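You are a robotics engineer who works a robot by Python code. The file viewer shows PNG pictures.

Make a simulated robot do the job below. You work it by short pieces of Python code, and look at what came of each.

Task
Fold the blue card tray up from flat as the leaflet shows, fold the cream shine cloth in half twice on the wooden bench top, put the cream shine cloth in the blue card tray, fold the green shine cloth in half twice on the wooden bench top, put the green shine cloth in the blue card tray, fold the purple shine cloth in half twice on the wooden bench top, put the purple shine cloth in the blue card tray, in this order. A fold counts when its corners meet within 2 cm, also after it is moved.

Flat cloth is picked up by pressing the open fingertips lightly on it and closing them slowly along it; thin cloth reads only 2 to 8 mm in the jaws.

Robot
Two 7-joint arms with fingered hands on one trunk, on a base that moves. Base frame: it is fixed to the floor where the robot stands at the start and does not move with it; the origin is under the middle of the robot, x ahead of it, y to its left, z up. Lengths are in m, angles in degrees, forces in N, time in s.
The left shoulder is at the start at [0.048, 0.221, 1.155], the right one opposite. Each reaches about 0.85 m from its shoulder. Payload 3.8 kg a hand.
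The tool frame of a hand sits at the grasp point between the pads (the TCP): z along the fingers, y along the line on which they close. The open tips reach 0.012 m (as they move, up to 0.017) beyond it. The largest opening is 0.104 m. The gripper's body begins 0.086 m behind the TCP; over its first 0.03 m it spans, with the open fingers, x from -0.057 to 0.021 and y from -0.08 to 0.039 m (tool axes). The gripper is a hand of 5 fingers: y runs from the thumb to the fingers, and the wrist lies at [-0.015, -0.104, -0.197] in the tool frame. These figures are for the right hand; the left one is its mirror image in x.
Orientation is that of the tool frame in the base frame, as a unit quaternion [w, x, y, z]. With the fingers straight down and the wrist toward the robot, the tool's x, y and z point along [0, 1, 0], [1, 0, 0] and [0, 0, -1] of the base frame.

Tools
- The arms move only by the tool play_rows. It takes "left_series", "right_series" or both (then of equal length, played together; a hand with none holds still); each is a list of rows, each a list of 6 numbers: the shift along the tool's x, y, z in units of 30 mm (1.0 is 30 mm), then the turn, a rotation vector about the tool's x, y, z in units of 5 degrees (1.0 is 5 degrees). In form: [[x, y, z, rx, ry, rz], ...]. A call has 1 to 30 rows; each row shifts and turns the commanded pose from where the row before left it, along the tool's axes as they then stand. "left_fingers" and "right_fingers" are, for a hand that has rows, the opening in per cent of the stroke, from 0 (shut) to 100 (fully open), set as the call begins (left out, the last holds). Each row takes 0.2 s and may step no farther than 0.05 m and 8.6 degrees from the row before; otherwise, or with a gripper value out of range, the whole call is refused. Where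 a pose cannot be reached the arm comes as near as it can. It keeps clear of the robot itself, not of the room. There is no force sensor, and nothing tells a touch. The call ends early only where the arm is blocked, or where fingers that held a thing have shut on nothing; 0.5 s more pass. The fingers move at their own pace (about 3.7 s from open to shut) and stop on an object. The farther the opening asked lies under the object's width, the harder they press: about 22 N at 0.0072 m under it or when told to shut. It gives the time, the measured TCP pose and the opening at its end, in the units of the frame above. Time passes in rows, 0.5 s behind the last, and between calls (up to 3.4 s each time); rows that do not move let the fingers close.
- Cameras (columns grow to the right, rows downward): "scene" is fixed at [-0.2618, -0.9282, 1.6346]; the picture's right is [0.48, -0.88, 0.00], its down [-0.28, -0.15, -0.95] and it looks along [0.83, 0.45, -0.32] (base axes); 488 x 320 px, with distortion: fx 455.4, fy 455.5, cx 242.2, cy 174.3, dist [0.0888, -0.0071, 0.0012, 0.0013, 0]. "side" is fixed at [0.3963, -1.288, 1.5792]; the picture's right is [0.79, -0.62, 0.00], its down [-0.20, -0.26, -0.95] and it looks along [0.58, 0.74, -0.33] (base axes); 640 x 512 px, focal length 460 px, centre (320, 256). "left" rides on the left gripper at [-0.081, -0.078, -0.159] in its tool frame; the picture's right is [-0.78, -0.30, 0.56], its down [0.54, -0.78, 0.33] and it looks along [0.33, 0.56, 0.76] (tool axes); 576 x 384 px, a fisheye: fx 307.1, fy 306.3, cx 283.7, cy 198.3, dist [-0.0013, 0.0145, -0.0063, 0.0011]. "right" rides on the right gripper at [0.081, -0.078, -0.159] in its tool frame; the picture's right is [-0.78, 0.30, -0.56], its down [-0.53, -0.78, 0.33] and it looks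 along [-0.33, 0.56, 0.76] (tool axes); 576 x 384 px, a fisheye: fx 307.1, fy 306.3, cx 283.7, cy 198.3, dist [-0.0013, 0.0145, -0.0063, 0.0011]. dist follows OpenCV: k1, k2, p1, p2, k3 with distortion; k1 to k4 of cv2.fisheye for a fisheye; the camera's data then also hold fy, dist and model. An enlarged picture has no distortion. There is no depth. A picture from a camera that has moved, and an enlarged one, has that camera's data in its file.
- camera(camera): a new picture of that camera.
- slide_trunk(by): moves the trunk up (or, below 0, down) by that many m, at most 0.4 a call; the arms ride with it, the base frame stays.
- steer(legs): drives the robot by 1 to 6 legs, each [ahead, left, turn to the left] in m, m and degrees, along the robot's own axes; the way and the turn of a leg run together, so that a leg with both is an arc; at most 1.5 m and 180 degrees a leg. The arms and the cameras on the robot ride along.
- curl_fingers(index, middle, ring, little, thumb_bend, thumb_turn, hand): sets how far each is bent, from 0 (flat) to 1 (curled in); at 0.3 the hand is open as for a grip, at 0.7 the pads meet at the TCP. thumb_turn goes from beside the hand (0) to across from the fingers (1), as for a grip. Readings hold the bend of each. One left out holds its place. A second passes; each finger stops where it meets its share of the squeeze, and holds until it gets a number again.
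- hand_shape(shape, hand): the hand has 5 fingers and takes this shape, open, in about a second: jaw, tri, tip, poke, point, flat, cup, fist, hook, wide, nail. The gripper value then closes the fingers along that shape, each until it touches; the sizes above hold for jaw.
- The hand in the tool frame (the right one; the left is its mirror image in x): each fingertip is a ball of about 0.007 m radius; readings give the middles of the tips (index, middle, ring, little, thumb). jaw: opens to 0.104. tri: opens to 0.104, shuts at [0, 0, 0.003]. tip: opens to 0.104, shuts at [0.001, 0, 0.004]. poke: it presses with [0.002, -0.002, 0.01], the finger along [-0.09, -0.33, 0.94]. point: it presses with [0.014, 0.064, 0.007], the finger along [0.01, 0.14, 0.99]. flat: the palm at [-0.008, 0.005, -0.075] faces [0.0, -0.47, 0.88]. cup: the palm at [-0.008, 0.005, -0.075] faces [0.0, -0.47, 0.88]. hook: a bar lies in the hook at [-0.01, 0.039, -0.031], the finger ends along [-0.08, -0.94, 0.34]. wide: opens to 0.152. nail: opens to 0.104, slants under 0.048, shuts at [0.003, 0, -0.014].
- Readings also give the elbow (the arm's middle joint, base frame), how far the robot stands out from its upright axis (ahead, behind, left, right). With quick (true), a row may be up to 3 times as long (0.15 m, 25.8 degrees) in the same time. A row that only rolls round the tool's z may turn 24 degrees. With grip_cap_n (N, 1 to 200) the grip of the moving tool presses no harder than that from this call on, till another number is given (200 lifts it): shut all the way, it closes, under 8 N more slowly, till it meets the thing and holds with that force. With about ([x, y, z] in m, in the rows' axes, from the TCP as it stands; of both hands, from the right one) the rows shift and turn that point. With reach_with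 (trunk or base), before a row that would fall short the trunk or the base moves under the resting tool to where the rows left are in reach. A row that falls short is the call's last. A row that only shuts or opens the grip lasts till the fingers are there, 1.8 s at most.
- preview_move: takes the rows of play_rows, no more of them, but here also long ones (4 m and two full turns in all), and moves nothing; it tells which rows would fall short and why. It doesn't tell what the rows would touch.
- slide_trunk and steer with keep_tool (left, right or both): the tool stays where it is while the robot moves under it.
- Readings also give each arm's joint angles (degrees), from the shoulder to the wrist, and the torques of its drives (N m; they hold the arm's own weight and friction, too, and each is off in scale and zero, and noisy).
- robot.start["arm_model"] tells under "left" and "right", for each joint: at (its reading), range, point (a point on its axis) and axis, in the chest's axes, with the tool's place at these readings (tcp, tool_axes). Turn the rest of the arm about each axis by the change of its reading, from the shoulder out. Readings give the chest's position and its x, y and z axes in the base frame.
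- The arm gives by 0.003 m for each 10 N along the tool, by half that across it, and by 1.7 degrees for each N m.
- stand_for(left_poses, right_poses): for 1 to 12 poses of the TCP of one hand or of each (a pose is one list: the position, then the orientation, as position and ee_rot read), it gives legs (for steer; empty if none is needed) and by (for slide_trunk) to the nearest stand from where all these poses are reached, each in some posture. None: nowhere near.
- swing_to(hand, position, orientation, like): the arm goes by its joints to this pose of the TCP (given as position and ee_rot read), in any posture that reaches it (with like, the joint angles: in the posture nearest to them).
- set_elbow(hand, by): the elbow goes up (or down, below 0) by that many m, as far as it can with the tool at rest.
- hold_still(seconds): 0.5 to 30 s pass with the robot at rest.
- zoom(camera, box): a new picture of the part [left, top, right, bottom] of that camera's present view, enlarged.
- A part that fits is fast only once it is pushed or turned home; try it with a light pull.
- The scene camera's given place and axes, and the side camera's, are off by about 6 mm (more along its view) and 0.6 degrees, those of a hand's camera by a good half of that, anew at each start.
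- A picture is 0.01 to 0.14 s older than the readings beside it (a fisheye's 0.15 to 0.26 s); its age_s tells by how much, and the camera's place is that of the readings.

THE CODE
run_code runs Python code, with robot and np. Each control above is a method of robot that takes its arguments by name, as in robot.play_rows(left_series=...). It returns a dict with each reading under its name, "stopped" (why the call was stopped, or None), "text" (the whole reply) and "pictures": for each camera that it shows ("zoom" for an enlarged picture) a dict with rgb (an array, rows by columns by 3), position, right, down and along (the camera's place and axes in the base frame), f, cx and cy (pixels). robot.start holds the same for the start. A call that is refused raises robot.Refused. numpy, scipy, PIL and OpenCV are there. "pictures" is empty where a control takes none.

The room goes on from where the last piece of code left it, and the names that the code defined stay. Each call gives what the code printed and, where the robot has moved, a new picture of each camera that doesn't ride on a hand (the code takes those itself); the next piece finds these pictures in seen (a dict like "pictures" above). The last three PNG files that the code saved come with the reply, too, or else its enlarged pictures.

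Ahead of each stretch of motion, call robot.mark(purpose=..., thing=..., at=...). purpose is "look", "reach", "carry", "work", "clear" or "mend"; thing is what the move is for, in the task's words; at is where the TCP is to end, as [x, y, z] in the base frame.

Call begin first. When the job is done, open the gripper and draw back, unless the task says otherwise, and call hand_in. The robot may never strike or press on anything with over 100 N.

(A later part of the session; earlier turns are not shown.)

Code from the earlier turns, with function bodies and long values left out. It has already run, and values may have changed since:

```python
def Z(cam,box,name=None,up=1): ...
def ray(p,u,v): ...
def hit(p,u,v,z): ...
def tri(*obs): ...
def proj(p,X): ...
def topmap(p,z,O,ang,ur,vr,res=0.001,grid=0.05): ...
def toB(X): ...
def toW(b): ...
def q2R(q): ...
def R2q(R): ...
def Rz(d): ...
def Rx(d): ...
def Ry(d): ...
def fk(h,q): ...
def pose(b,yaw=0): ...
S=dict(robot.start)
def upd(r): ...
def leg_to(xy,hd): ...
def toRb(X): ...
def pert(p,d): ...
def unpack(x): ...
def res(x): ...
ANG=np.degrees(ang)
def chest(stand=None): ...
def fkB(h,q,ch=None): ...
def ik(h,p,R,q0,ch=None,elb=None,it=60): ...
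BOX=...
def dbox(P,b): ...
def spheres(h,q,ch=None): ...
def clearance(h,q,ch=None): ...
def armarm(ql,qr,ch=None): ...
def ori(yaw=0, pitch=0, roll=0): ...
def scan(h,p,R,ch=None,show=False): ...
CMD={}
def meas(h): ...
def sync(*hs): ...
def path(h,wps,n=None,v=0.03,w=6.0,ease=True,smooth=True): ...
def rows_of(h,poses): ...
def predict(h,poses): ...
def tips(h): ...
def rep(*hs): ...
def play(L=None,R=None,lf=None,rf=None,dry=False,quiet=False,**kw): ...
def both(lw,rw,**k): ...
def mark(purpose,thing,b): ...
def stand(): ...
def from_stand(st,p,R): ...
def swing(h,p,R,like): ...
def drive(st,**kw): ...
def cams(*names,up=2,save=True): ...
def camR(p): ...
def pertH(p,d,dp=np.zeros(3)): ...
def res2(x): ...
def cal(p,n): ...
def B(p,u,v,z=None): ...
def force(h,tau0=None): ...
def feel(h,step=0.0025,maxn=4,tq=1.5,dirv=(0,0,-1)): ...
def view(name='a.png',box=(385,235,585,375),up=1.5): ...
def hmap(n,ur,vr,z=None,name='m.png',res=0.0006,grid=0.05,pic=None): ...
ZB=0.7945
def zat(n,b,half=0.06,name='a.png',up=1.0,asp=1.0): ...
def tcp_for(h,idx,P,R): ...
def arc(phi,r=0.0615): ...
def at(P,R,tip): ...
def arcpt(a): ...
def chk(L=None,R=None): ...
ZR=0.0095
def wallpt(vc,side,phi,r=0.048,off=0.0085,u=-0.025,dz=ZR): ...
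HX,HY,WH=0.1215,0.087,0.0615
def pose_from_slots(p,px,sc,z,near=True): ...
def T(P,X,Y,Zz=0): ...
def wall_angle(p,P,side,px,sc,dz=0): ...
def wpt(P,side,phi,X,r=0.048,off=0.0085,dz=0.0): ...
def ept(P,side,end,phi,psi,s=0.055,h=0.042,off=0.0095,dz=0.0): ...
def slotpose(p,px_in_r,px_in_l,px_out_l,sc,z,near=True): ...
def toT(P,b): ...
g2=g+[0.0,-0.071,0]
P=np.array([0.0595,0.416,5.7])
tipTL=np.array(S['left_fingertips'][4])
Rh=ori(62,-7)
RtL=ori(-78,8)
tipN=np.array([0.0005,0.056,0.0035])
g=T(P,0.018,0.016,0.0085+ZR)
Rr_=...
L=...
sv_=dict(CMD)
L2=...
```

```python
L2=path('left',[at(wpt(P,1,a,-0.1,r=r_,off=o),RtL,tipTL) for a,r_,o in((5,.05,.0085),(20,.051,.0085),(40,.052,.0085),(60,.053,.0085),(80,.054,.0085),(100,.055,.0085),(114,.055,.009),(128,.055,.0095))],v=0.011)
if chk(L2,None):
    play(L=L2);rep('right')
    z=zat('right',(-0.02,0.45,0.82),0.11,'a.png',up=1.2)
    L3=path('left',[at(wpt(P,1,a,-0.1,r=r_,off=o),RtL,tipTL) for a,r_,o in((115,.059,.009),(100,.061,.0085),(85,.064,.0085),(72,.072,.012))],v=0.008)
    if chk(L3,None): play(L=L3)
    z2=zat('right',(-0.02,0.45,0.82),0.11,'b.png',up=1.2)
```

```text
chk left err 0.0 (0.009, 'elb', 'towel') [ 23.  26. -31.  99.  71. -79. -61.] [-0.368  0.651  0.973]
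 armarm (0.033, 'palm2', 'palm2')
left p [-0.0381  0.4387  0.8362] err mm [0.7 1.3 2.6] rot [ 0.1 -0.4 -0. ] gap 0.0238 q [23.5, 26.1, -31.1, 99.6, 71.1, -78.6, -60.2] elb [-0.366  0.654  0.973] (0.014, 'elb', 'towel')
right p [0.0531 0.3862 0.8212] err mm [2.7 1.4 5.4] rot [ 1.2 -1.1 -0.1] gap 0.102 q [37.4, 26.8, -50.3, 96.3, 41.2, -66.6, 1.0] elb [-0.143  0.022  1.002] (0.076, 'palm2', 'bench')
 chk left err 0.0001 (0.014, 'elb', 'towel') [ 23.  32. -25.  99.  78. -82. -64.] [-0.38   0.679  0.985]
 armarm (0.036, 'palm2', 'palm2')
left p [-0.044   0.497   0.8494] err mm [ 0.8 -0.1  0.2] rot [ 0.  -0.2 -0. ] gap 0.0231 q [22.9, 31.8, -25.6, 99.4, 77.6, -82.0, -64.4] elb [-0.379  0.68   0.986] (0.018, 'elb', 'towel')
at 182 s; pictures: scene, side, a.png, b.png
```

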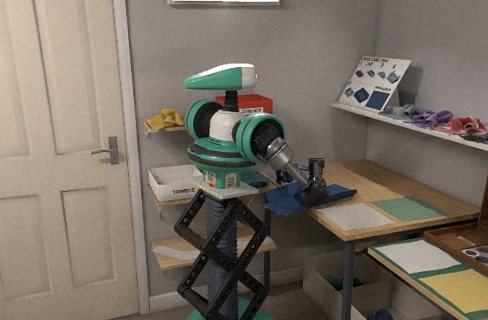

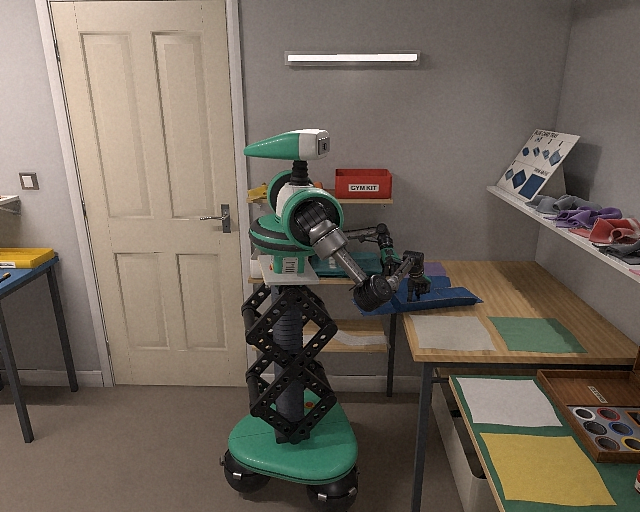

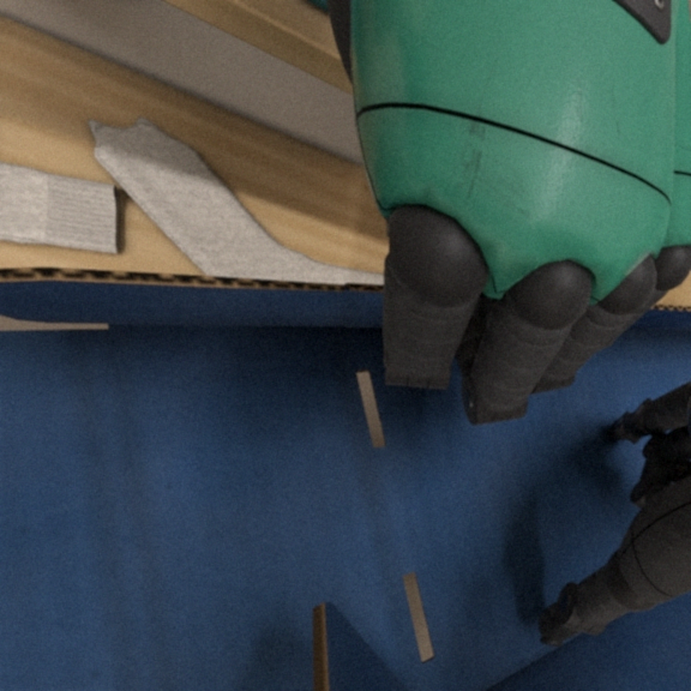

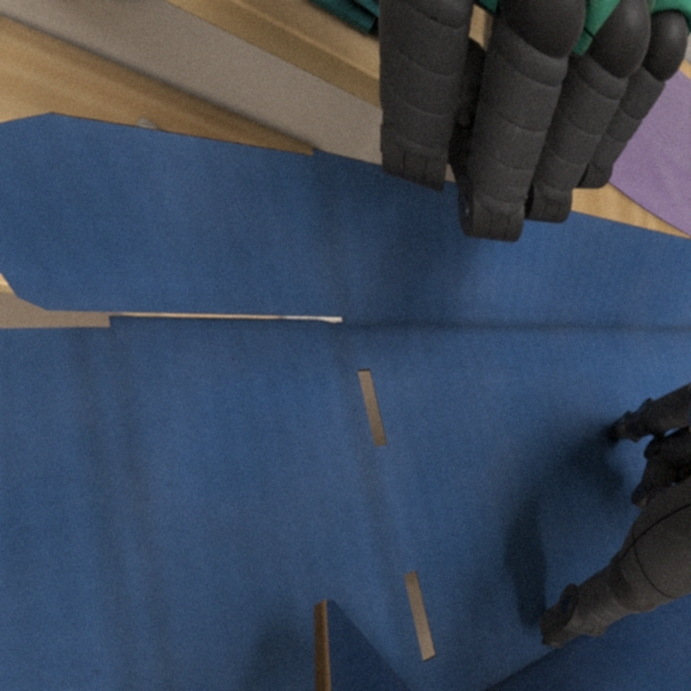

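```python
z=zat('left',(-0.03,0.45,0.82),0.12,'a.png',up=1.2)
sv=view('b.png',(345,255,490,335),1.6)
```

```text
at 182 s; pictures: a.png, b.png
```

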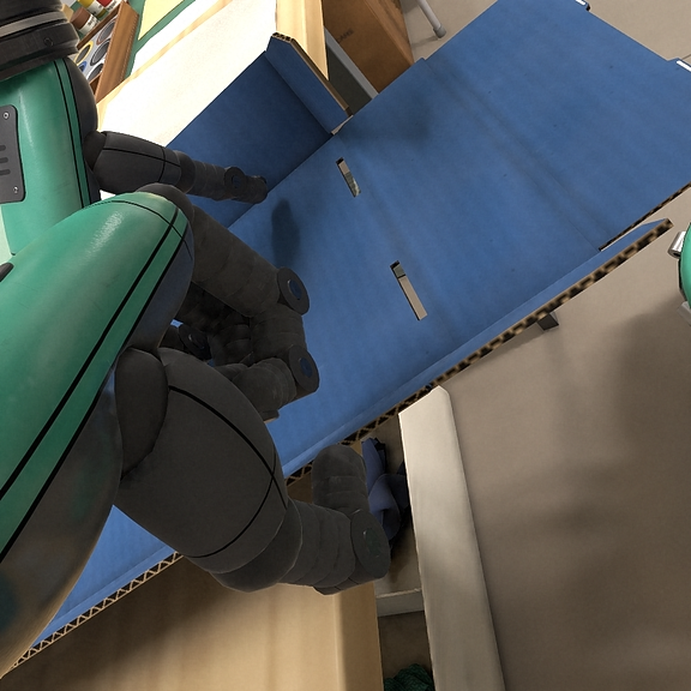

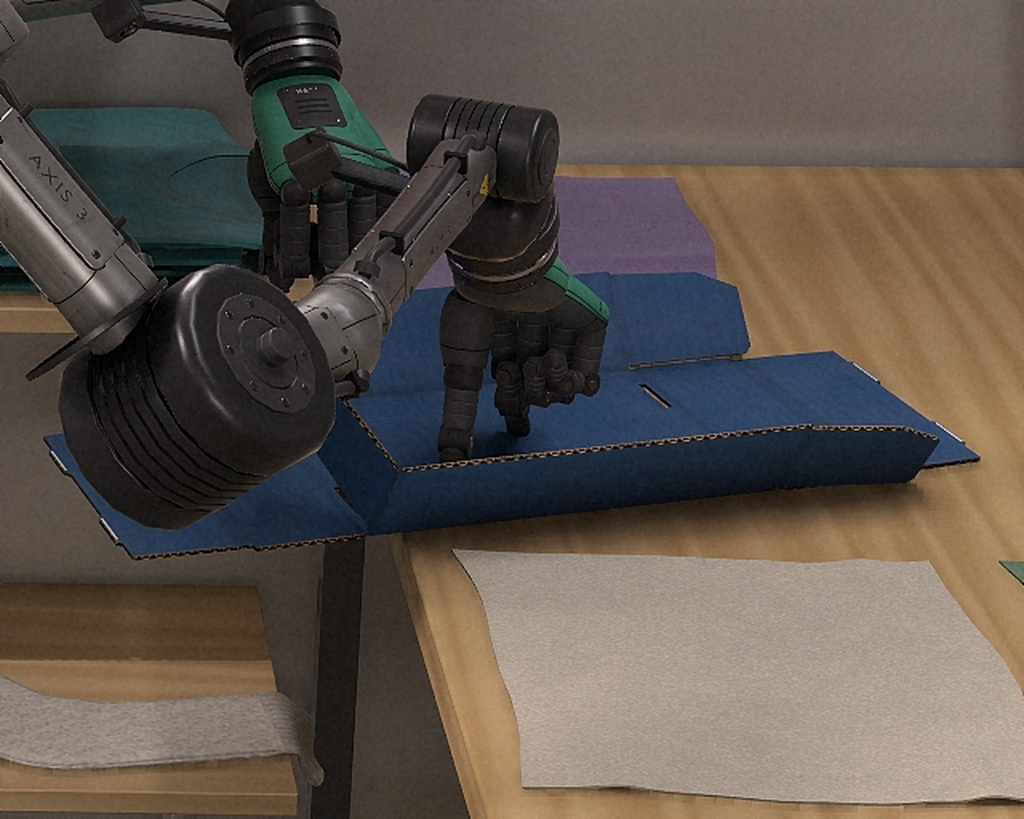

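```python
P=slotpose(z,(356,196),(394,263),(423,319),1.2,ZB+.003);print(P)
z2b=dict(z2);z2b['position']=z2['position']-[0,0,ZR]
for n,(a,b) in {'L hinge top':((436,386),(314,150)),'slot L out':((423,319),(364,370)),'R ear tip top':((325,79),(320,606))}.items():
    X,e=tri((z,a[0]/1.2,a[1]/1.2),(z2b,b[0]/1.2,b[1]/1.2));print(n,toT(P,toB(X)),e)
X,e=tri((z,274/1.2,35/1.2),(sv,402/1.6,470/1.6));print('R hinge top',toT(P,toB(X)),e)
X,e=tri((z,334/1.2,132/1.2),(sv,366/1.6,535/1.6));print('R corner',toT(P,toB(X)),e)
print('thumb',toT(P,tips('left')[4]))
```

```text
[ 0.0689  0.4151 16.5915]
L hinge top [-0.1158  0.1262  0.0502] [0.0026, 0.0026]
slot L out [-0.112   0.0659  0.0018] [0.0017, 0.0017]
R ear tip top [-0.139  -0.0197  0.07  ] [0.0033, 0.0033]
R hinge top [-0.1261 -0.1238  0.0585] [0.0037, 0.0037]
R corner [-0.1223 -0.0847  0.0043] [0.001, 0.001]
thumb [-0.0845  0.1414  0.0642]
at 182 s; pictures: none, as the robot has not moved
```

```python
mark('work','blue card tray',ept(P,1,-1,56,135,s=0.05,h=0.044))
def yl(a): return ori(np.interp(a,[0,60,135],[-72,-62,-25]),8)
L=path('left',[at(ept(P,1,-1,54,-8,s=0.045,h=0.075,off=0.016),yl(0),tipTL),at(ept(P,1,-1,54,-8,s=0.05,h=0.044,off=0.015),yl(0),tipTL)]+[at(ept(P,1,-1,56,a,s=0.05,h=0.044),yl(a),tipTL) for a in(5,25,45,65,85,105,120,136)],v=0.014)
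if chk(L,None):
    play(L=L)
    z2=zat('right',(-0.03,0.44,0.82),0.11,'a.png',up=1.1)
    p,R=CMD['left'];L=path('left',[(p+[-0.012,0.004,0.012],R),(p+[-0.03,0.015,0.04],R)],v=0.012)
    if chk(L,None): play(L=L)
    z2=zat('right',(-0.03,0.44,0.82),0.11,'b.png',up=1.1)
    z=zat('left',(-0.03,0.44,0.82),0.12,'c.png',up=1.1)
```

```text
chk left err 0.0 (-0.001, 'elb', 'towel') [  6.  19. -25. 117.  26. -65.  -8.] [-0.433  0.603  0.939]
 armarm (0.027, 'palm2', 'cam')
at 182 s; pictures: none, as the robot has not moved
```

```python
u,v,h=stand();keep=dict(CMD)
lg=leg_to(toW([u,v-0.07,0]),ANG+h);r=upd(robot.steer(legs=[lg],keep_tool='both'));print(r['stopped'],np.round(stand(),3));rep();sync()
L=path('left',[at(ept(P,1,-1,54,-8,s=0.045,h=0.075,off=0.016),yl(0),tipTL),at(ept(P,1,-1,54,-8,s=0.05,h=0.044,off=0.015),yl(0),tipTL)]+[at(ept(P,1,-1,56,a,s=0.05,h=0.044),yl(a),tipTL) for a in(5,25,45,65,85,105,120,136)],v=0.014)
print(tips('right')[0],S['right_joint torques']);chk(L,None)
z=zat('left',(-0.03,0.44,0.82),0.12,'c.png',up=1.0)
```

```text
None [-0.415  0.223 15.177]
left p [-0.0439  0.4962  0.8496] err mm [ 0.9 -0.9  0.4] rot [ 0.  -0.2  0.1] gap 0.0231 q [23.9, 36.2, -20.8, 93.1, 83.5, -85.5, -72.6] elb [-0.385  0.63   1.   ] (0.041, 'elb', 'towel')
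right p [0.0525 0.3849 0.8204] err mm [2.1 0.2 4.6] rot [ 1.2 -0.9 -0.1] gap 0.104 q [42.4, 15.1, -53.6, 85.5, 36.9, -67.0, 3.1] elb [-0.13   0.015  1.003] (0.075, 'palm2', 'bench')
[0.0809 0.438  0.8129] [8.99, -2.89, 1.1, 3.02, 0.49, -0.05, 0.02]
 chk left err 0.0 (0.031, 'elb', 'towel') [  6.  27. -17. 115.  38. -63. -14.] [-0.444  0.572  0.956]
 armarm (0.028, 'palm2', 'cam')
at 184 s; pictures: scene, side, c.png
```

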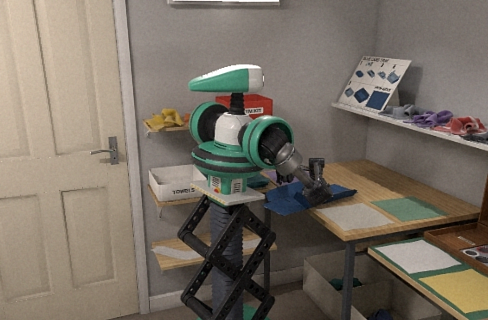

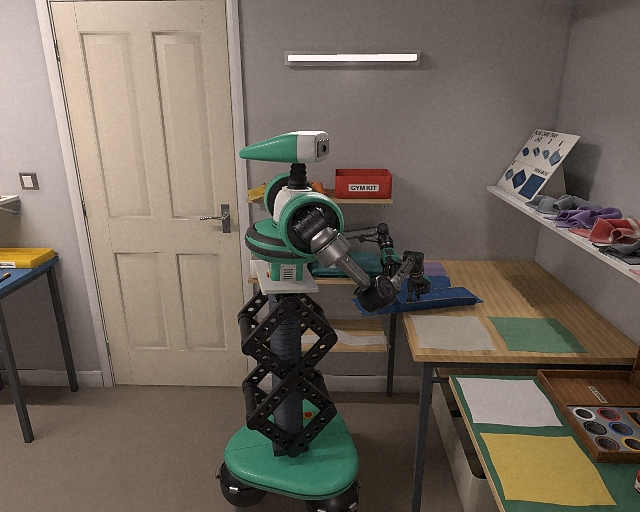

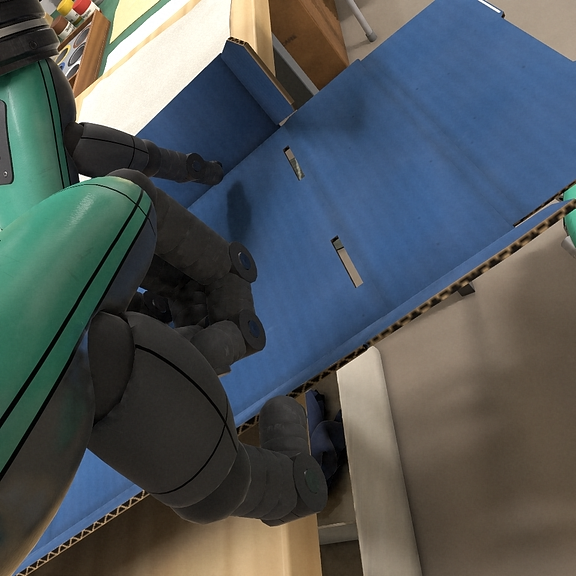

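```python
P=slotpose(z,(300,180),(335,237),(359,286),1.0,ZB+.003);print(P)
L=path('left',[at(ept(P,1,-1,54,-8,s=0.045,h=0.075,off=0.016),yl(0),tipTL),at(ept(P,1,-1,54,-8,s=0.05,h=0.044,off=0.015),yl(0),tipTL)]+[at(ept(P,1,-1,56,a,s=0.05,h=0.044),yl(a),tipTL) for a in(5,25,45,65,85,105,120,136)],v=0.014)
if chk(L,None):
    play(L=L)
    z2=zat('right',(-0.03,0.44,0.82),0.11,'a.png',up=1.0)
    p,R=CMD['left'];L=path('left',[(p+[-0.012,0.004,0.012],R),(p+[-0.04,0.01,0.04],R)],v=0.012)
    if chk(L,None): play(L=L)
    z2=zat('right',(-0.03,0.44,0.82),0.11,'b.png',up=1.1)
    z=zat('left',(-0.03,0.42,0.82),0.12,'c.png',up=1.1)
```

```text
[ 0.0672  0.4154 16.8084]
 chk left err 0.0 (0.031, 'elb', 'towel') [  5.  27. -17. 116.  38. -63. -14.] [-0.446  0.572  0.956]
 armarm (0.027, 'palm2', 'cam')
left p [-0.0153  0.4509  0.8469] err mm [ 0.5 -0.1  2.7] rot [-0.1  0.1  0.3] gap 0.0231 q [5.6, 26.6, -16.8, 116.2, 37.6, -63.7, -13.8] elb [-0.444  0.571  0.955] (0.032, 'elb', 'towel')
 chk left err 0.0001 (0.032, 'elb', 'towel') [ -1.  32. -11. 127.  41. -68. -12.] [-0.477  0.587  0.966]
 armarm (0.045, 'palm2', 'palm2')
left p [-0.0559  0.4614  0.8845] err mm [-0.1  0.4  0.3] rot [-0.   0.1  0.1] gap 0.0234 q [-0.7, 31.8, -10.9, 127.6, 41.1, -67.6, -11.2] elb [-0.477  0.589  0.966] (0.035, 'elb', 'towel')
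at 192 s; pictures: scene, side, a.png, b.png, c.png
```

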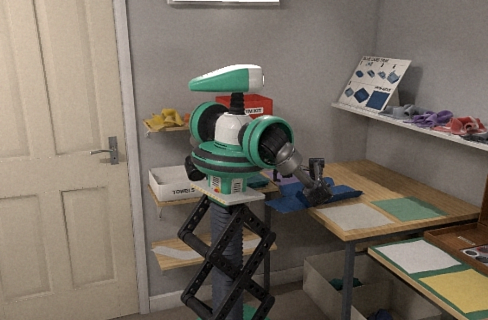

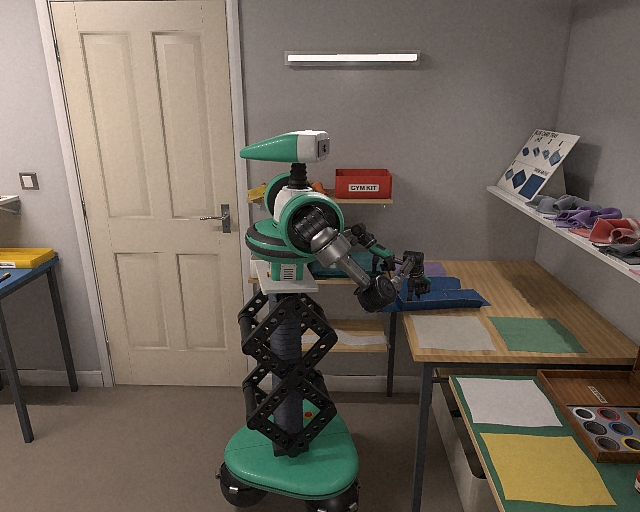

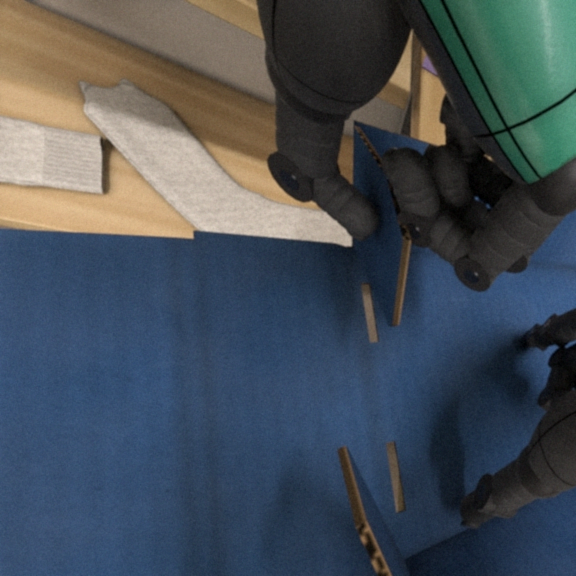

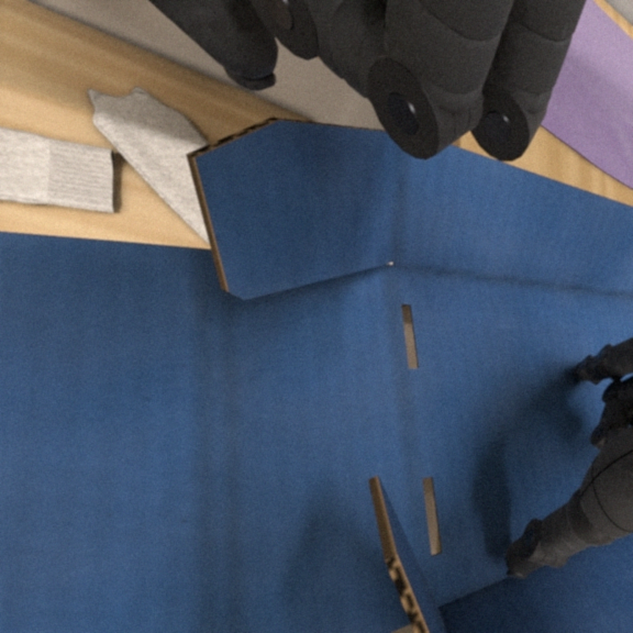

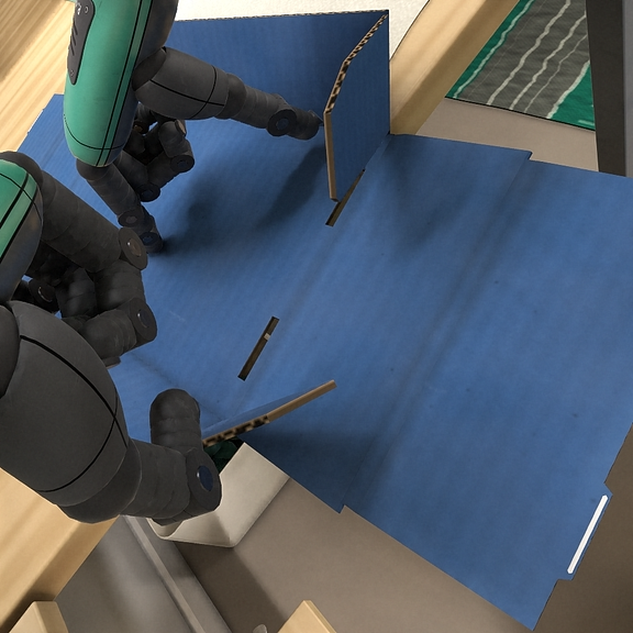

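```python
P=slotpose(z,(329,225),(276,317),(242,379),1.1,ZB+.003);print(P)
z2b=dict(z2);z2b['position']=z2['position']-[0,0,ZR]
for n,(a,b) in {'L ear tip bottom':((335,383),(226,292)),'R ear tip top':((326,110),(392,558)),'R ear tip bot':((333,200),(375,479))}.items():
    X,e=tri((z,a[0]/1.1,a[1]/1.1),(z2b,b[0]/1.1,b[1]/1.1));print(n,toT(P,toB(X)),e)
print('right tips',toT(P,tips('right')[0]),toT(P,tips('right')[4]),S['right_joint torques'])
print(wall_angle(z,P,-1,[(385,11),(200,21)],1.1),wall_angle(z2b,P,1,[(400,135),(600,190)],1.1))
```

```text
[ 0.0916  0.42   10.515 ]
L ear tip bottom [-0.1738  0.0466  0.0369] [0.0006, 0.0006]
R ear tip top [-0.1389 -0.0437  0.0814] [0.0007, 0.0007]
R ear tip bot [-0.1375 -0.0238  0.0444] [0.0002, 0.0002]
right tips [-0.007   0.0199  0.0169] [-0.0813 -0.0721  0.0283] [12.02, -1.91, 3.77, 4.4, 0.19, -0.03, 0.05]
[28.0, 27.0] [70.0, 55.5]
at 192 s; pictures: none, as the robot has not moved
```

```python
def yl(a): return ori(np.interp(a,[30,125],[-45,-32]),18)
pr,Rr=CMD['right']
L=path('left',[at(ept(P,1,-1,50,36,s=0.05,h=0.07,off=0.014),yl(36),tipTL),at(ept(P,1,-1,50,38,s=0.05,h=0.046,off=0.013),yl(36),tipTL)]+[at(ept(P,1,-1,53,a,s=0.05,h=0.046),yl(a),tipTL) for a in(55,75,95,110,125)],v=0.012)
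Rr_=path('right',[(pr-[0,0,0.0065],Rr)],n=2)
mark('work','blue card tray',L[-1][0])
if chk(L,Rr_):
    play(L=L,R=Rr_)
    z2=zat('right',(-0.01,0.44,0.82),0.11,'a.png',up=1.0)
    r=upd(robot.hold_still(seconds=15))
    p,R=CMD['left'];L=path('left',[(p+[-0.012,0.004,0.012],R),(p+[-0.04,0.01,0.035],R)],v=0.012)
    if chk(L,None): play(L=L)
    z2=zat('right',(-0.01,0.44,0.82),0.11,'b.png',up=1.1)
    z=zat('left',(-0.01,0.42,0.82),0.12,'c.png',up=1.1)
```

```text
chk left err 0.0 (0.032, 'elb', 'towel') [  6.  29. -14. 111.  55. -54. -31.] [-0.447  0.583  0.961]
 chk right err 0.0 (0.069, 'palm2', 'bench') [ 42.  15. -54.  85.  37. -66.   3.] [-0.132  0.015  1.002]
 armarm (0.053, 'palm2', 'palm2')
left p [0.0054 0.4622 0.854 ] err mm [-0.3  0.1 -0.5] rot [-0.2  0.1 -0.1] gap 0.0231 q [5.6, 28.4, -13.0, 110.3, 55.4, -54.3, -31.7] elb [-0.446  0.581  0.96 ] (0.032, 'elb', 'towel')
right p [0.0532 0.3865 0.8189] err mm [0.8 1.6 5. ] rot [ 1.  -0.6  0.1] gap 0.104 q [41.7, 15.4, -53.5, 85.8, 36.6, -65.4, 3.0] elb [-0.132  0.013  1.001] (0.074, 'palm2', 'bench')
 chk left err 0.0 (0.032, 'elb', 'towel') [ -1.  33.  -7. 121.  58. -57. -28.] [-0.482  0.595  0.971]
 armarm (0.054, 'palm2', 'palm2')
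left p [-0.0343  0.4726  0.8897] err mm [-0.1  0.5  0.2] rot [-0.2 -0.  -0. ] gap 0.0231 q [-1.4, 33.5, -6.7, 121.3, 57.9, -57.0, -27.9] elb [-0.482  0.598  0.972] (0.039, 'elb', 'towel')
at 213 s; pictures: scene, side, a.png, b.png, c.png
```

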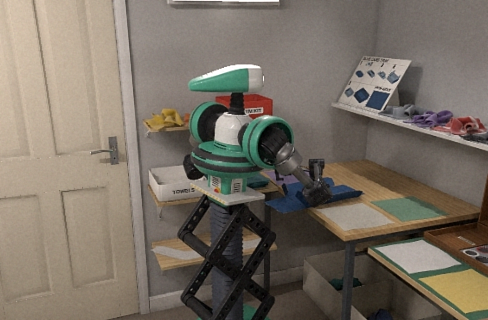

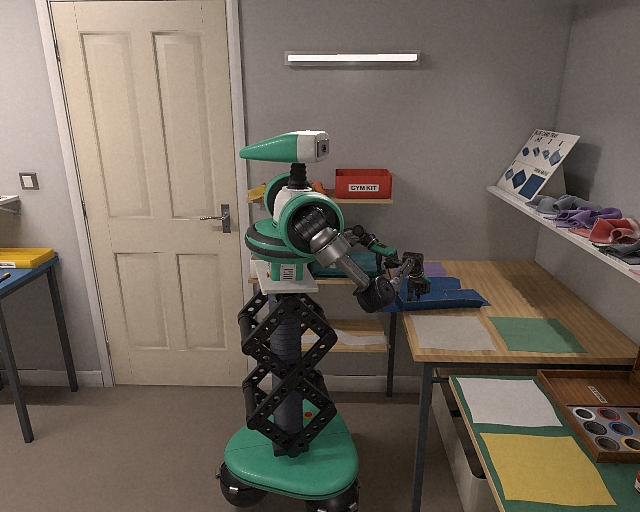

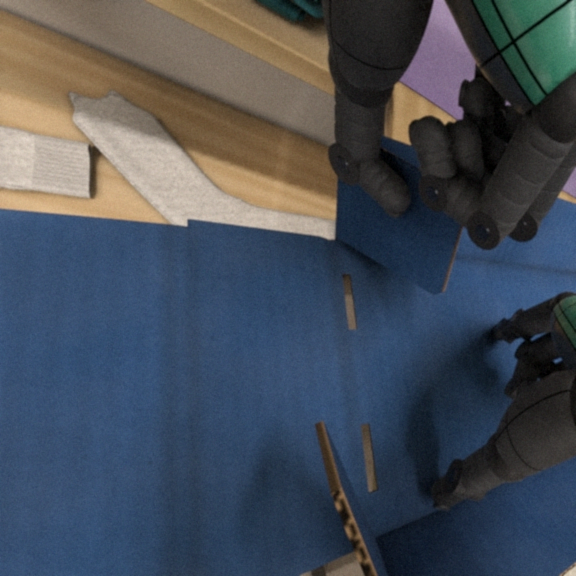

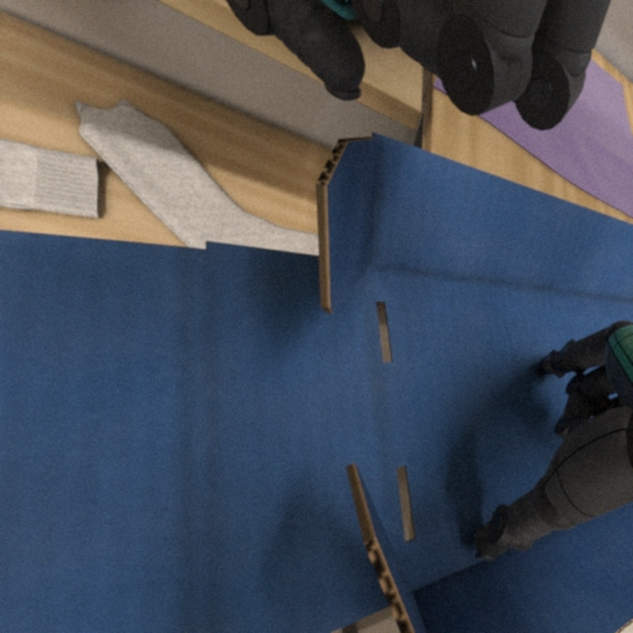

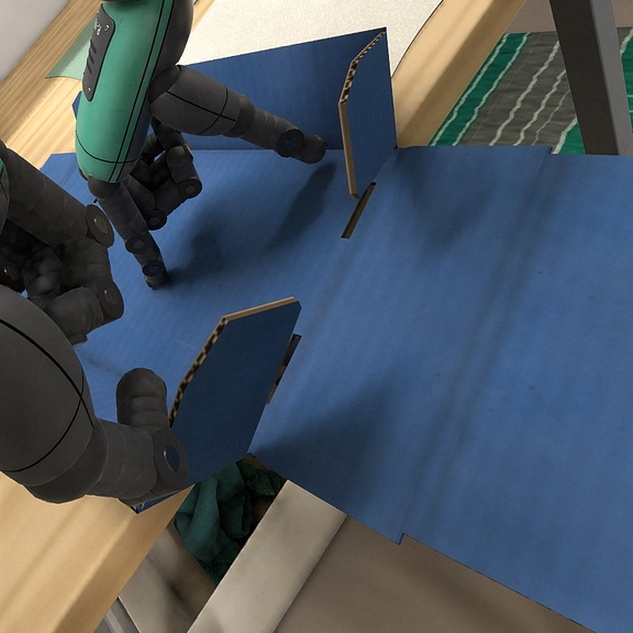

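```python
a,b=B(z,373/1.1,183/1.1,ZB+.003),B(z,297/1.1,335/1.1,ZB+.003);c=B(z,345/1.1,238/1.1,ZB+.003)
P=slotpose(z,(345,238),(297,335),(268,403),1.1,ZB+.003);print(P)
z2b=dict(z2);z2b['position']=z2['position']-[0,0,ZR]
def earang(q,side,end=-1):
    x=end*q[0]-HX;y=HY-side*q[1];zz=q[2]-0.002
    return round(np.degrees(np.arctan2(y,zz))),round(np.degrees(np.arctan2(np.hypot(y,zz),x)))
for n,(a,b),sd_ in (('L ear tip bottom',((296,299),(326,308)),1),('R ear tip bot',((353,194),(352,466)),-1)):
    X,e=tri((z,a[0]/1.1,a[1]/1.1),(z2b,b[0]/1.1,b[1]/1.1));q=toT(P,toB(X));print(n,q,e,earang(q,sd_))
```

```text
[ 0.0908  0.4221 11.1372]
L ear tip bottom [-0.1401  0.0318  0.0535] [0.0008, 0.0008] (47, 76)
R ear tip bot [-0.1379 -0.0244  0.0459] [0.0008, 0.0008] (55, 78)
at 213 s; pictures: none, as the robot has not moved
```

```python
def fpt(P,th,a1,a2,s=0.04,Y=0.06,off=0.0085,end=-1,dz=0.0):
    d=lambda a:np.array([end*np.cos(np.radians(a)),0,np.sin(np.radians(a))]);a=th+a1+a2
    q=np.array([end*HX,Y,0])+0.064*d(th)+0.008*d(th+a1)+s*d(a)+off*np.array([end*np.sin(np.radians(a)),0,-np.cos(np.radians(a))])
    return T(P,q[0],q[1],q[2]+dz)
def el(th): return th,0.48*min(th,55),0.42*min(th,55)
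for yw in(-30,-45,-60):
    Rf=ori(yw,16)
    L=path('left',[at(T(P,-0.272,0.085,0.07),Rf,tipTL),at(T(P,-0.272,0.085,-0.012),Rf,tipTL),at(T(P,-0.238,0.062,-0.012),Rf,tipTL)],v=0.022)
    sv_=dict(CMD);CMD['left']=L[-1];L2=path('left',[at(fpt(P,*el(t),Y=0.062),Rf,tipTL) for t in(4,12,22,33,44,55,70,86)],v=0.013);CMD.update(sv_)
    print(yw);chk(L+L2,None)
    print(robot.preview_move(left_series=rows_of('left',(L+L2)[1::2]))['text'][:300]) if yw==-45 else None
```

```text
-30
 chk left err 0.0001 (0.031, 'elb', 'towel') [  8.  25. -12. 116.  47. -63. -23.] [-0.431  0.567  0.953]
 armarm (0.033, 'palm2', 'cam')
-45
 chk left err 0.0001 (0.036, 'elb', 'towel') [ 14.  30. -16. 110.  65. -65. -38.] [-0.412  0.596  0.971]
 armarm (0.028, 'palm2', 'cam')
every row is in reach
left fingertips at the last pose, as now bent (base frame): [[1.735, -0.105, 0.938], [1.75, -0.112, 0.938], [1.766, -0.106, 0.945], [1.776, -0.102, 0.951], [1.738, -0.098, 0.9]]
-60
 chk left err 0.0001 (0.032, 'elb', 'towel') [ 21.  31. -19. 103.  77. -73. -52.] [-0.388  0.608  0.983]
 armarm (0.023, 'palm2', 'cam')
at 213 s; pictures: scene, side
```

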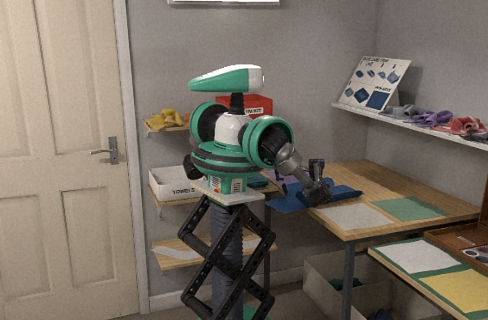

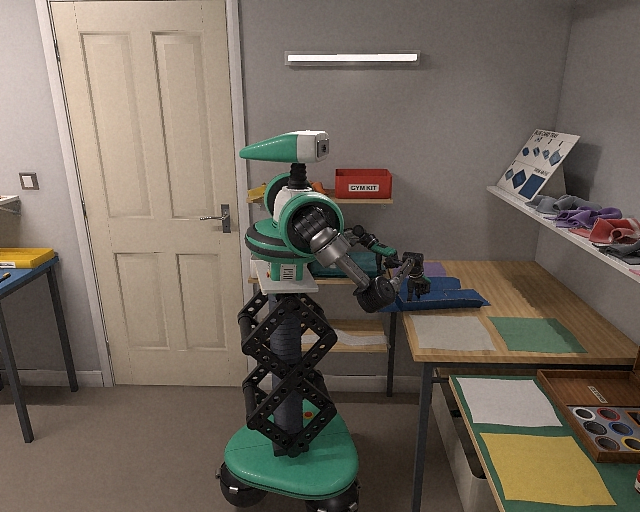

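```python
Rf=ori(-30,14)
L=path('left',[at(T(P,-0.268,0.09,0.07),Rf,tipTL),at(T(P,-0.268,0.09,-0.011),Rf,tipTL),at(T(P,-0.243,0.07,-0.011),Rf,tipTL)],v=0.022)
mark('work','blue card tray',L[-1][0])
if chk(L,None): play(L=L)
z=zat('left',tips('left')[4]+[0.02,-0.02,0.01],0.06,'a.png',up=0.9)
L2=path('left',[at(fpt(P,*el(t),s=s_,Y=y_),Rf,tipTL) for t,s_,y_ in((3,.048,.07),(10,.047,.069),(20,.044,.066),(30,.041,.063),(42,.039,.062))],v=0.012)
if chk(L2,None): play(L=L2)
sv=view('b.png',(345,240,490,335),1.5)
z=zat('left',tips('left')[4]+[0.03,-0.03,-0.02],0.1,'c.png',up=1)
```

```text
chk left err 0.0 (0.041, 'elb', 'towel') [-26.  30.  -9. 124.  46. -42. -34.] [-0.581  0.551  0.981]
 armarm (0.065, 'palm2', 'cam')
left p [-0.1341  0.4299  0.777 ] err mm [-0.3  0.7  0.4] rot [-0.2 -0.1 -0.1] gap 0.0231 q [-25.6, 29.7, -8.7, 124.4, 47.0, -42.3, -34.6] elb [-0.58   0.552  0.981] (0.061, 'elb', 'towel')
 chk left err 0.0 (0.039, 'elb', 'towel') [-10.  28.  -8. 131.  44. -61. -22.] [-0.516  0.563  0.959]
 armarm (0.035, 'palm2', 'cam')
left p [-0.0793  0.4322  0.8744] err mm [-0.9  0.3 -0. ] rot [-0.2  0.2 -0. ] gap 0.0234 q [-10.4, 28.4, -8.1, 130.9, 44.3, -60.7, -21.6] elb [-0.516  0.564  0.96 ] (0.039, 'elb', 'towel')
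at 218 s; pictures: scene, side, a.png, b.png, c.png
```

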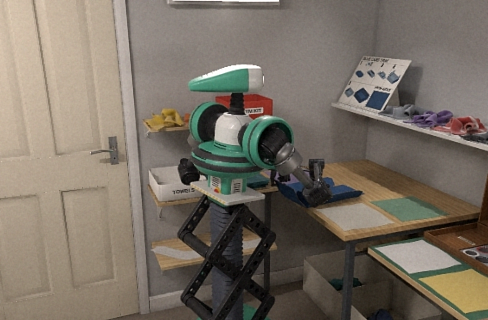

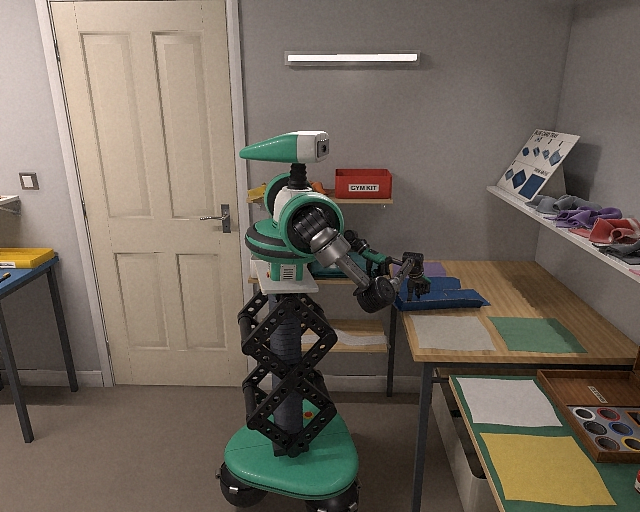

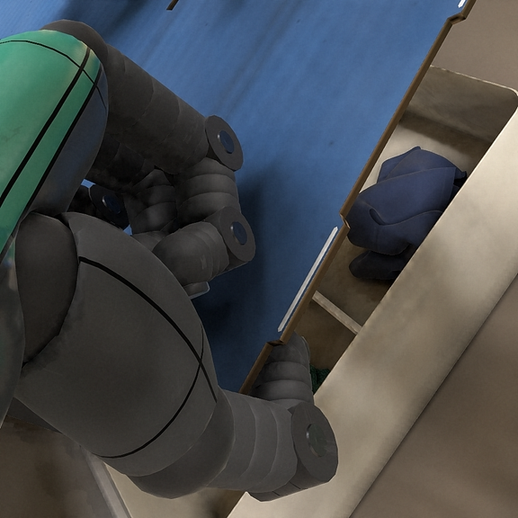

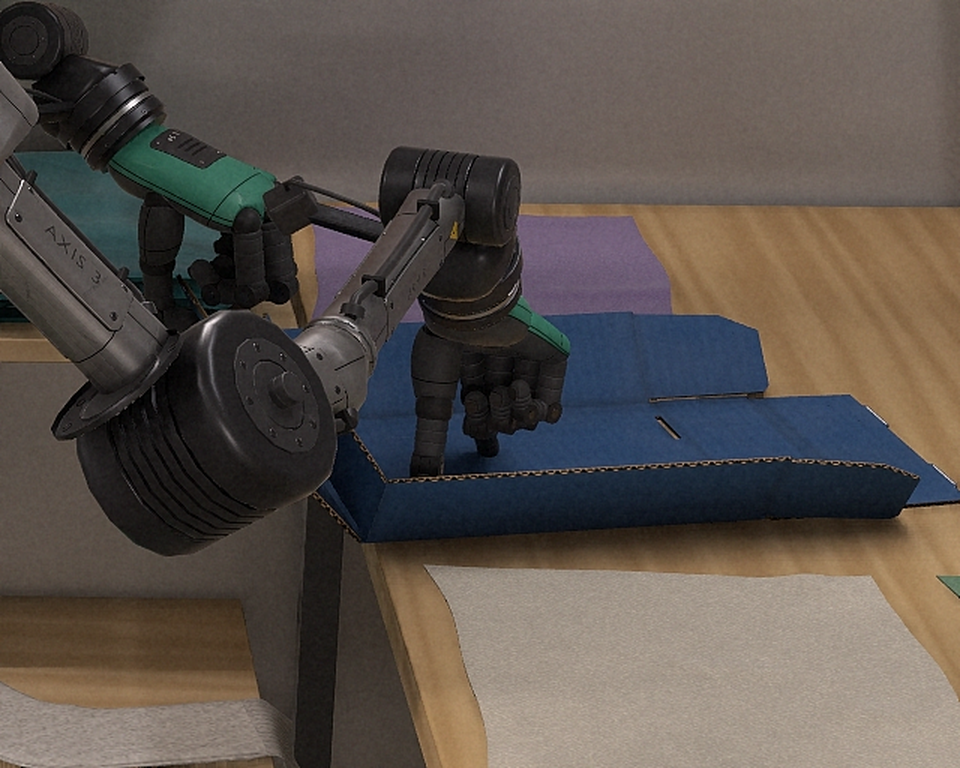

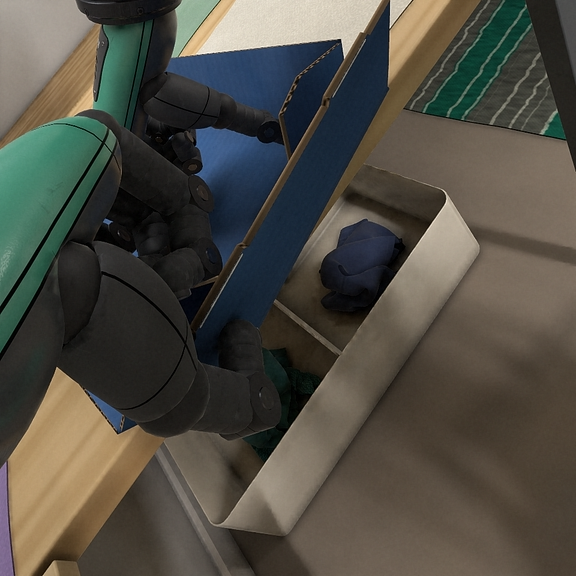

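```python
L2=path('left',[at(fpt(P,*el(t),s=0.04,Y=0.062),Rf,tipTL) for t in(55,65,75,86)],v=0.012)
if chk(L2,None): play(L=L2);rep('right')
sv=view('a.png',(345,235,490,335),1.5)
z=zat('right',T(P,-0.12,0,0.05),0.11,'b.png',up=1)
```

```text
chk left err 0.0001 (0.031, 'elb', 'towel') [ 10.  25. -13. 116.  46. -65. -22.] [-0.424  0.568  0.954]
 armarm (0.032, 'palm2', 'cam')
left p [0.0057 0.4499 0.8951] err mm [-1.9  1.   2.1] rot [-0.1  0.4  0.2] gap 0.0264 q [9.7, 24.7, -12.9, 116.1, 46.1, -66.1, -21.4] elb [-0.423  0.569  0.955] (0.032, 'elb', 'towel')
right p [0.054  0.3861 0.8186] err mm [1.5 1.2 4.7] rot [ 1.  -0.6 -0.1] gap 0.104 q [41.7, 15.4, -53.4, 85.6, 36.5, -65.3, 3.0] elb [-0.132  0.014  1.002] (0.074, 'palm2', 'bench')
at 221 s; pictures: scene, side, a.png, b.png
```

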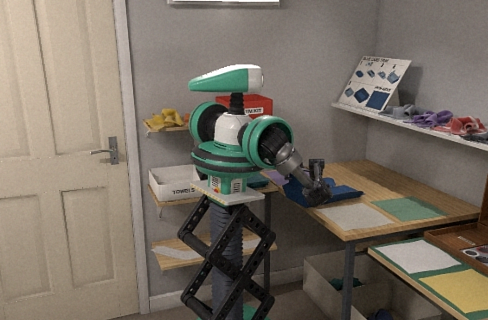

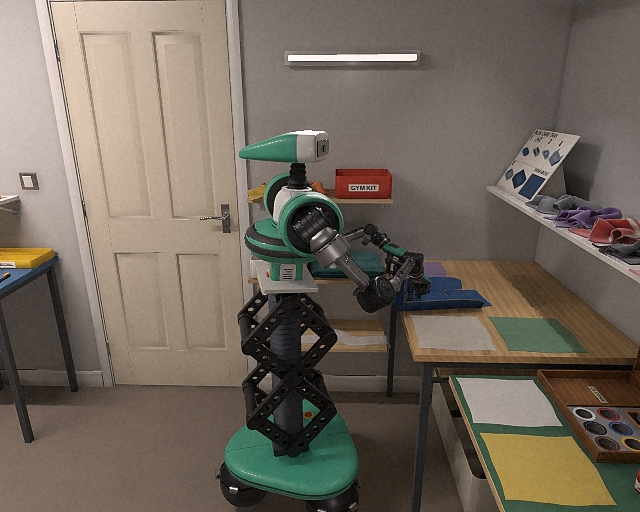

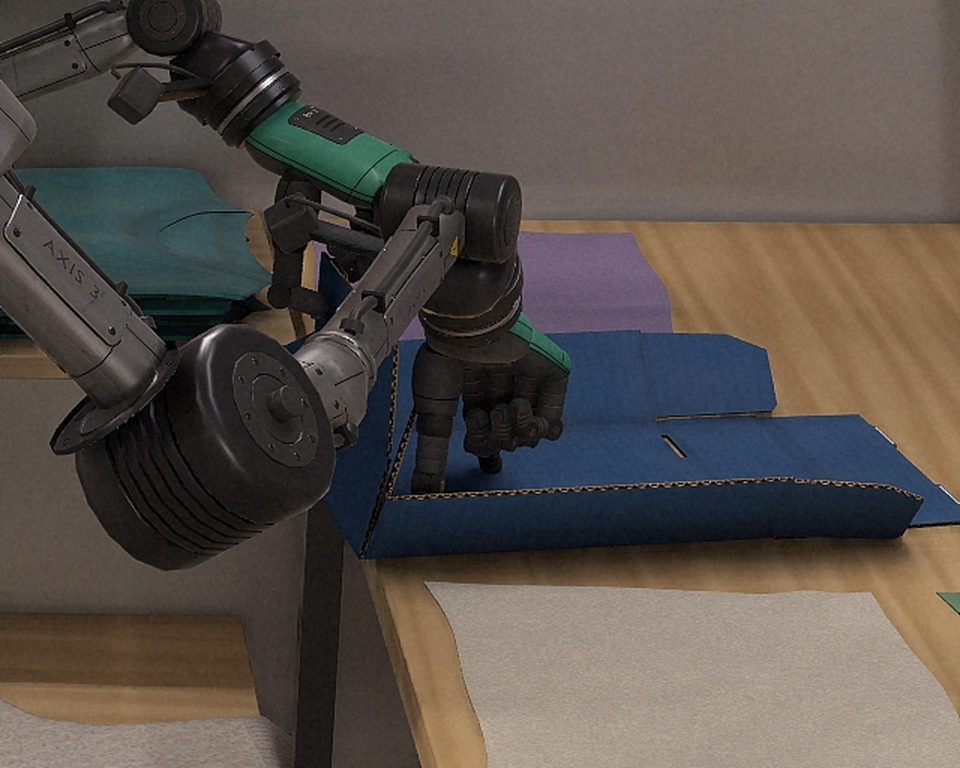

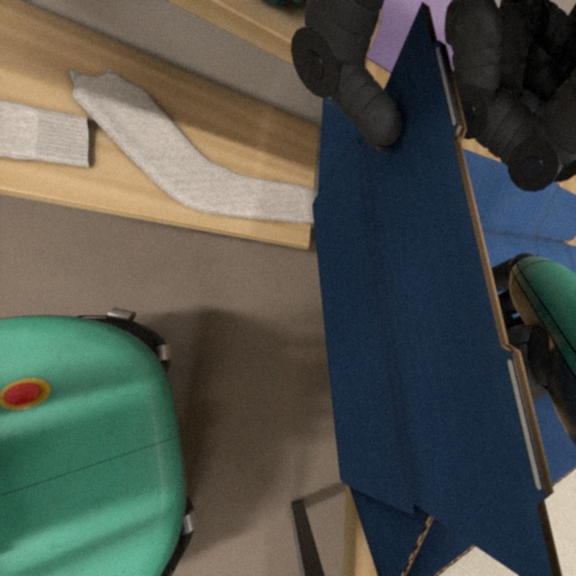

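```python
mark('clear','blue card tray',T(P,-0.19,0.1,0.15))
L2=path('left',[at(fpt(P,t,4,4,s=s_,Y=0.062),Rf,tipTL) for t,s_ in((88,.043),(72,.048),(60,.056),(55,.074))]+[at(T(P,-0.19,0.09,0.15),Rf,tipTL)],v=0.014)
if chk(L2,None): play(L=L2)
z2=zat('right',T(P,-0.15,0,0.04),0.11,'b.png',up=1)
z=zat('left',T(P,-0.15,0,0.04),0.14,'a.png',up=1.1)
```

```text
chk left err 0.0001 (0.031, 'elb', 'towel') [ -7.  32.  -0. 137.  52. -69. -18.] [-0.506  0.587  0.97 ]
 armarm (0.03, 'palm2', 'cam')
left p [-0.0852  0.4596  0.9373] err mm [ 0.5  0.5 -0.3] rot [-0.1 -0.4  0. ] gap 0.0234 q [-7.4, 31.3, 0.2, 137.0, 51.6, -69.6, -18.3] elb [-0.505  0.584  0.968] (0.039, 'elb', 'towel')
at 224 s; pictures: scene, side, b.png, a.png
```

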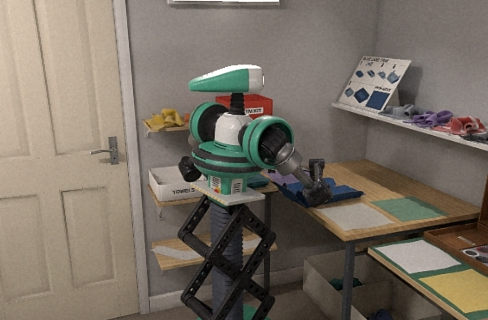

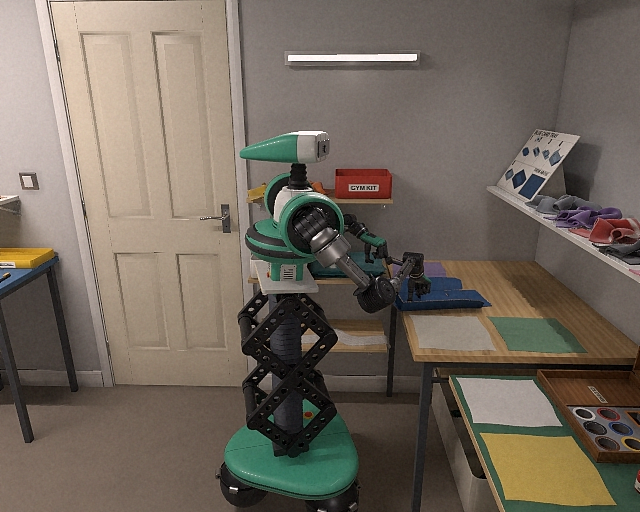

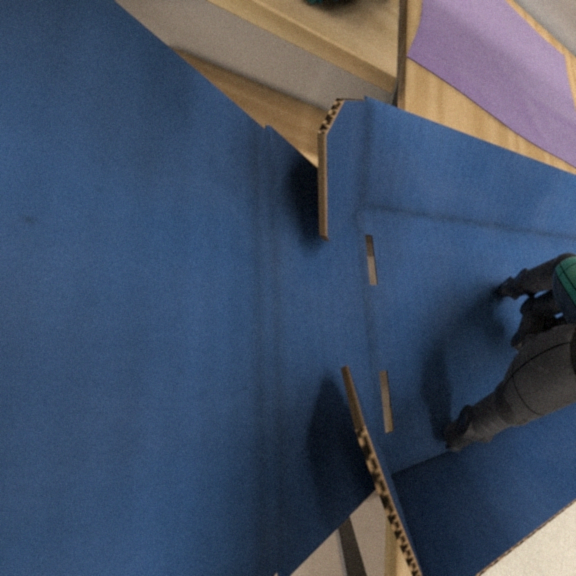

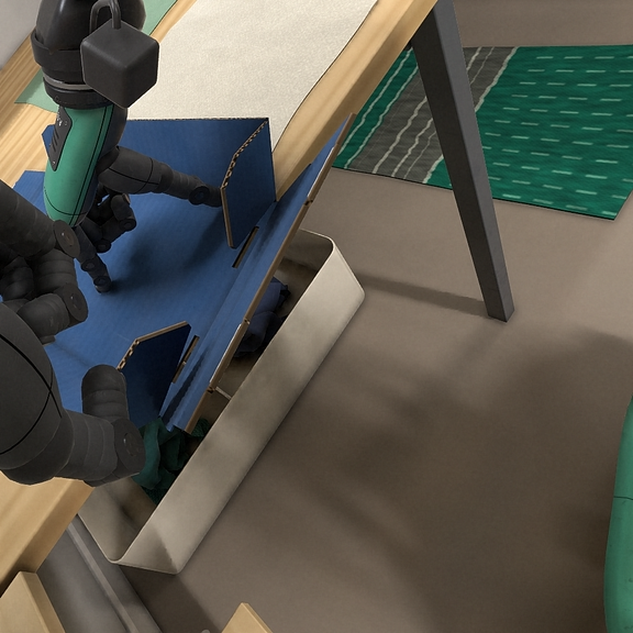

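```python
P=slotpose(z,(235,267),(196,336),(172,382),1.1,ZB+.003);print(P)
z2b=dict(z2);z2b['position']=z2['position']-[0,0,ZR]
for n,(a,b),sd_ in (('L ear tip bottom',((189,323),(323,236)),1),('R ear tip bot',((232,247),(346,368)),-1)):
    X,e=tri((z,a[0]/1.1,a[1]/1.1),(z2b,b[0],b[1]));q=toT(P,toB(X));print(n,q,e,earang(q,sd_))
X,e=tri((z,162/1.1,416/1.1),(z2b,268,125));q=toT(P,toB(X));print('outer top',q,e,np.degrees(np.arctan2(q[2],-q[0]-HX)))
mark('reach','blue card tray',T(P,-0.05,0.15,0.12))
r=upd(robot.curl_fingers(index=0,middle=0,ring=0,little=0,thumb_bend=0,thumb_turn=1,hand='left'));print(S['left_fingertips'],S['left_bend'])
sv=view('a.png',(335,205,435,285),1.6)
```

```text
[0.0944 0.4198 8.5313]
L ear tip bottom [-0.1415  0.0318  0.0521] [0.0002, 0.0002] (48, 75)
R ear tip bot [-0.1361 -0.0257  0.0437] [0.0005, 0.0005] (56, 79)
outer top [-0.1578  0.0836  0.0533] [0.0011, 0.0011] 55.69941137052303
[[-0.0062, 0.0026, -0.0219], [0.0096, 0.0072, -0.023], [0.0259, 0.0017, -0.0306], [0.0376, -0.0008, -0.04], [-0.0043, -0.0664, -0.0036]] [0.8, 0.78, 0.8, 0.82, 0.06, 1.0]
at 225 s; pictures: scene, side, a.png
```

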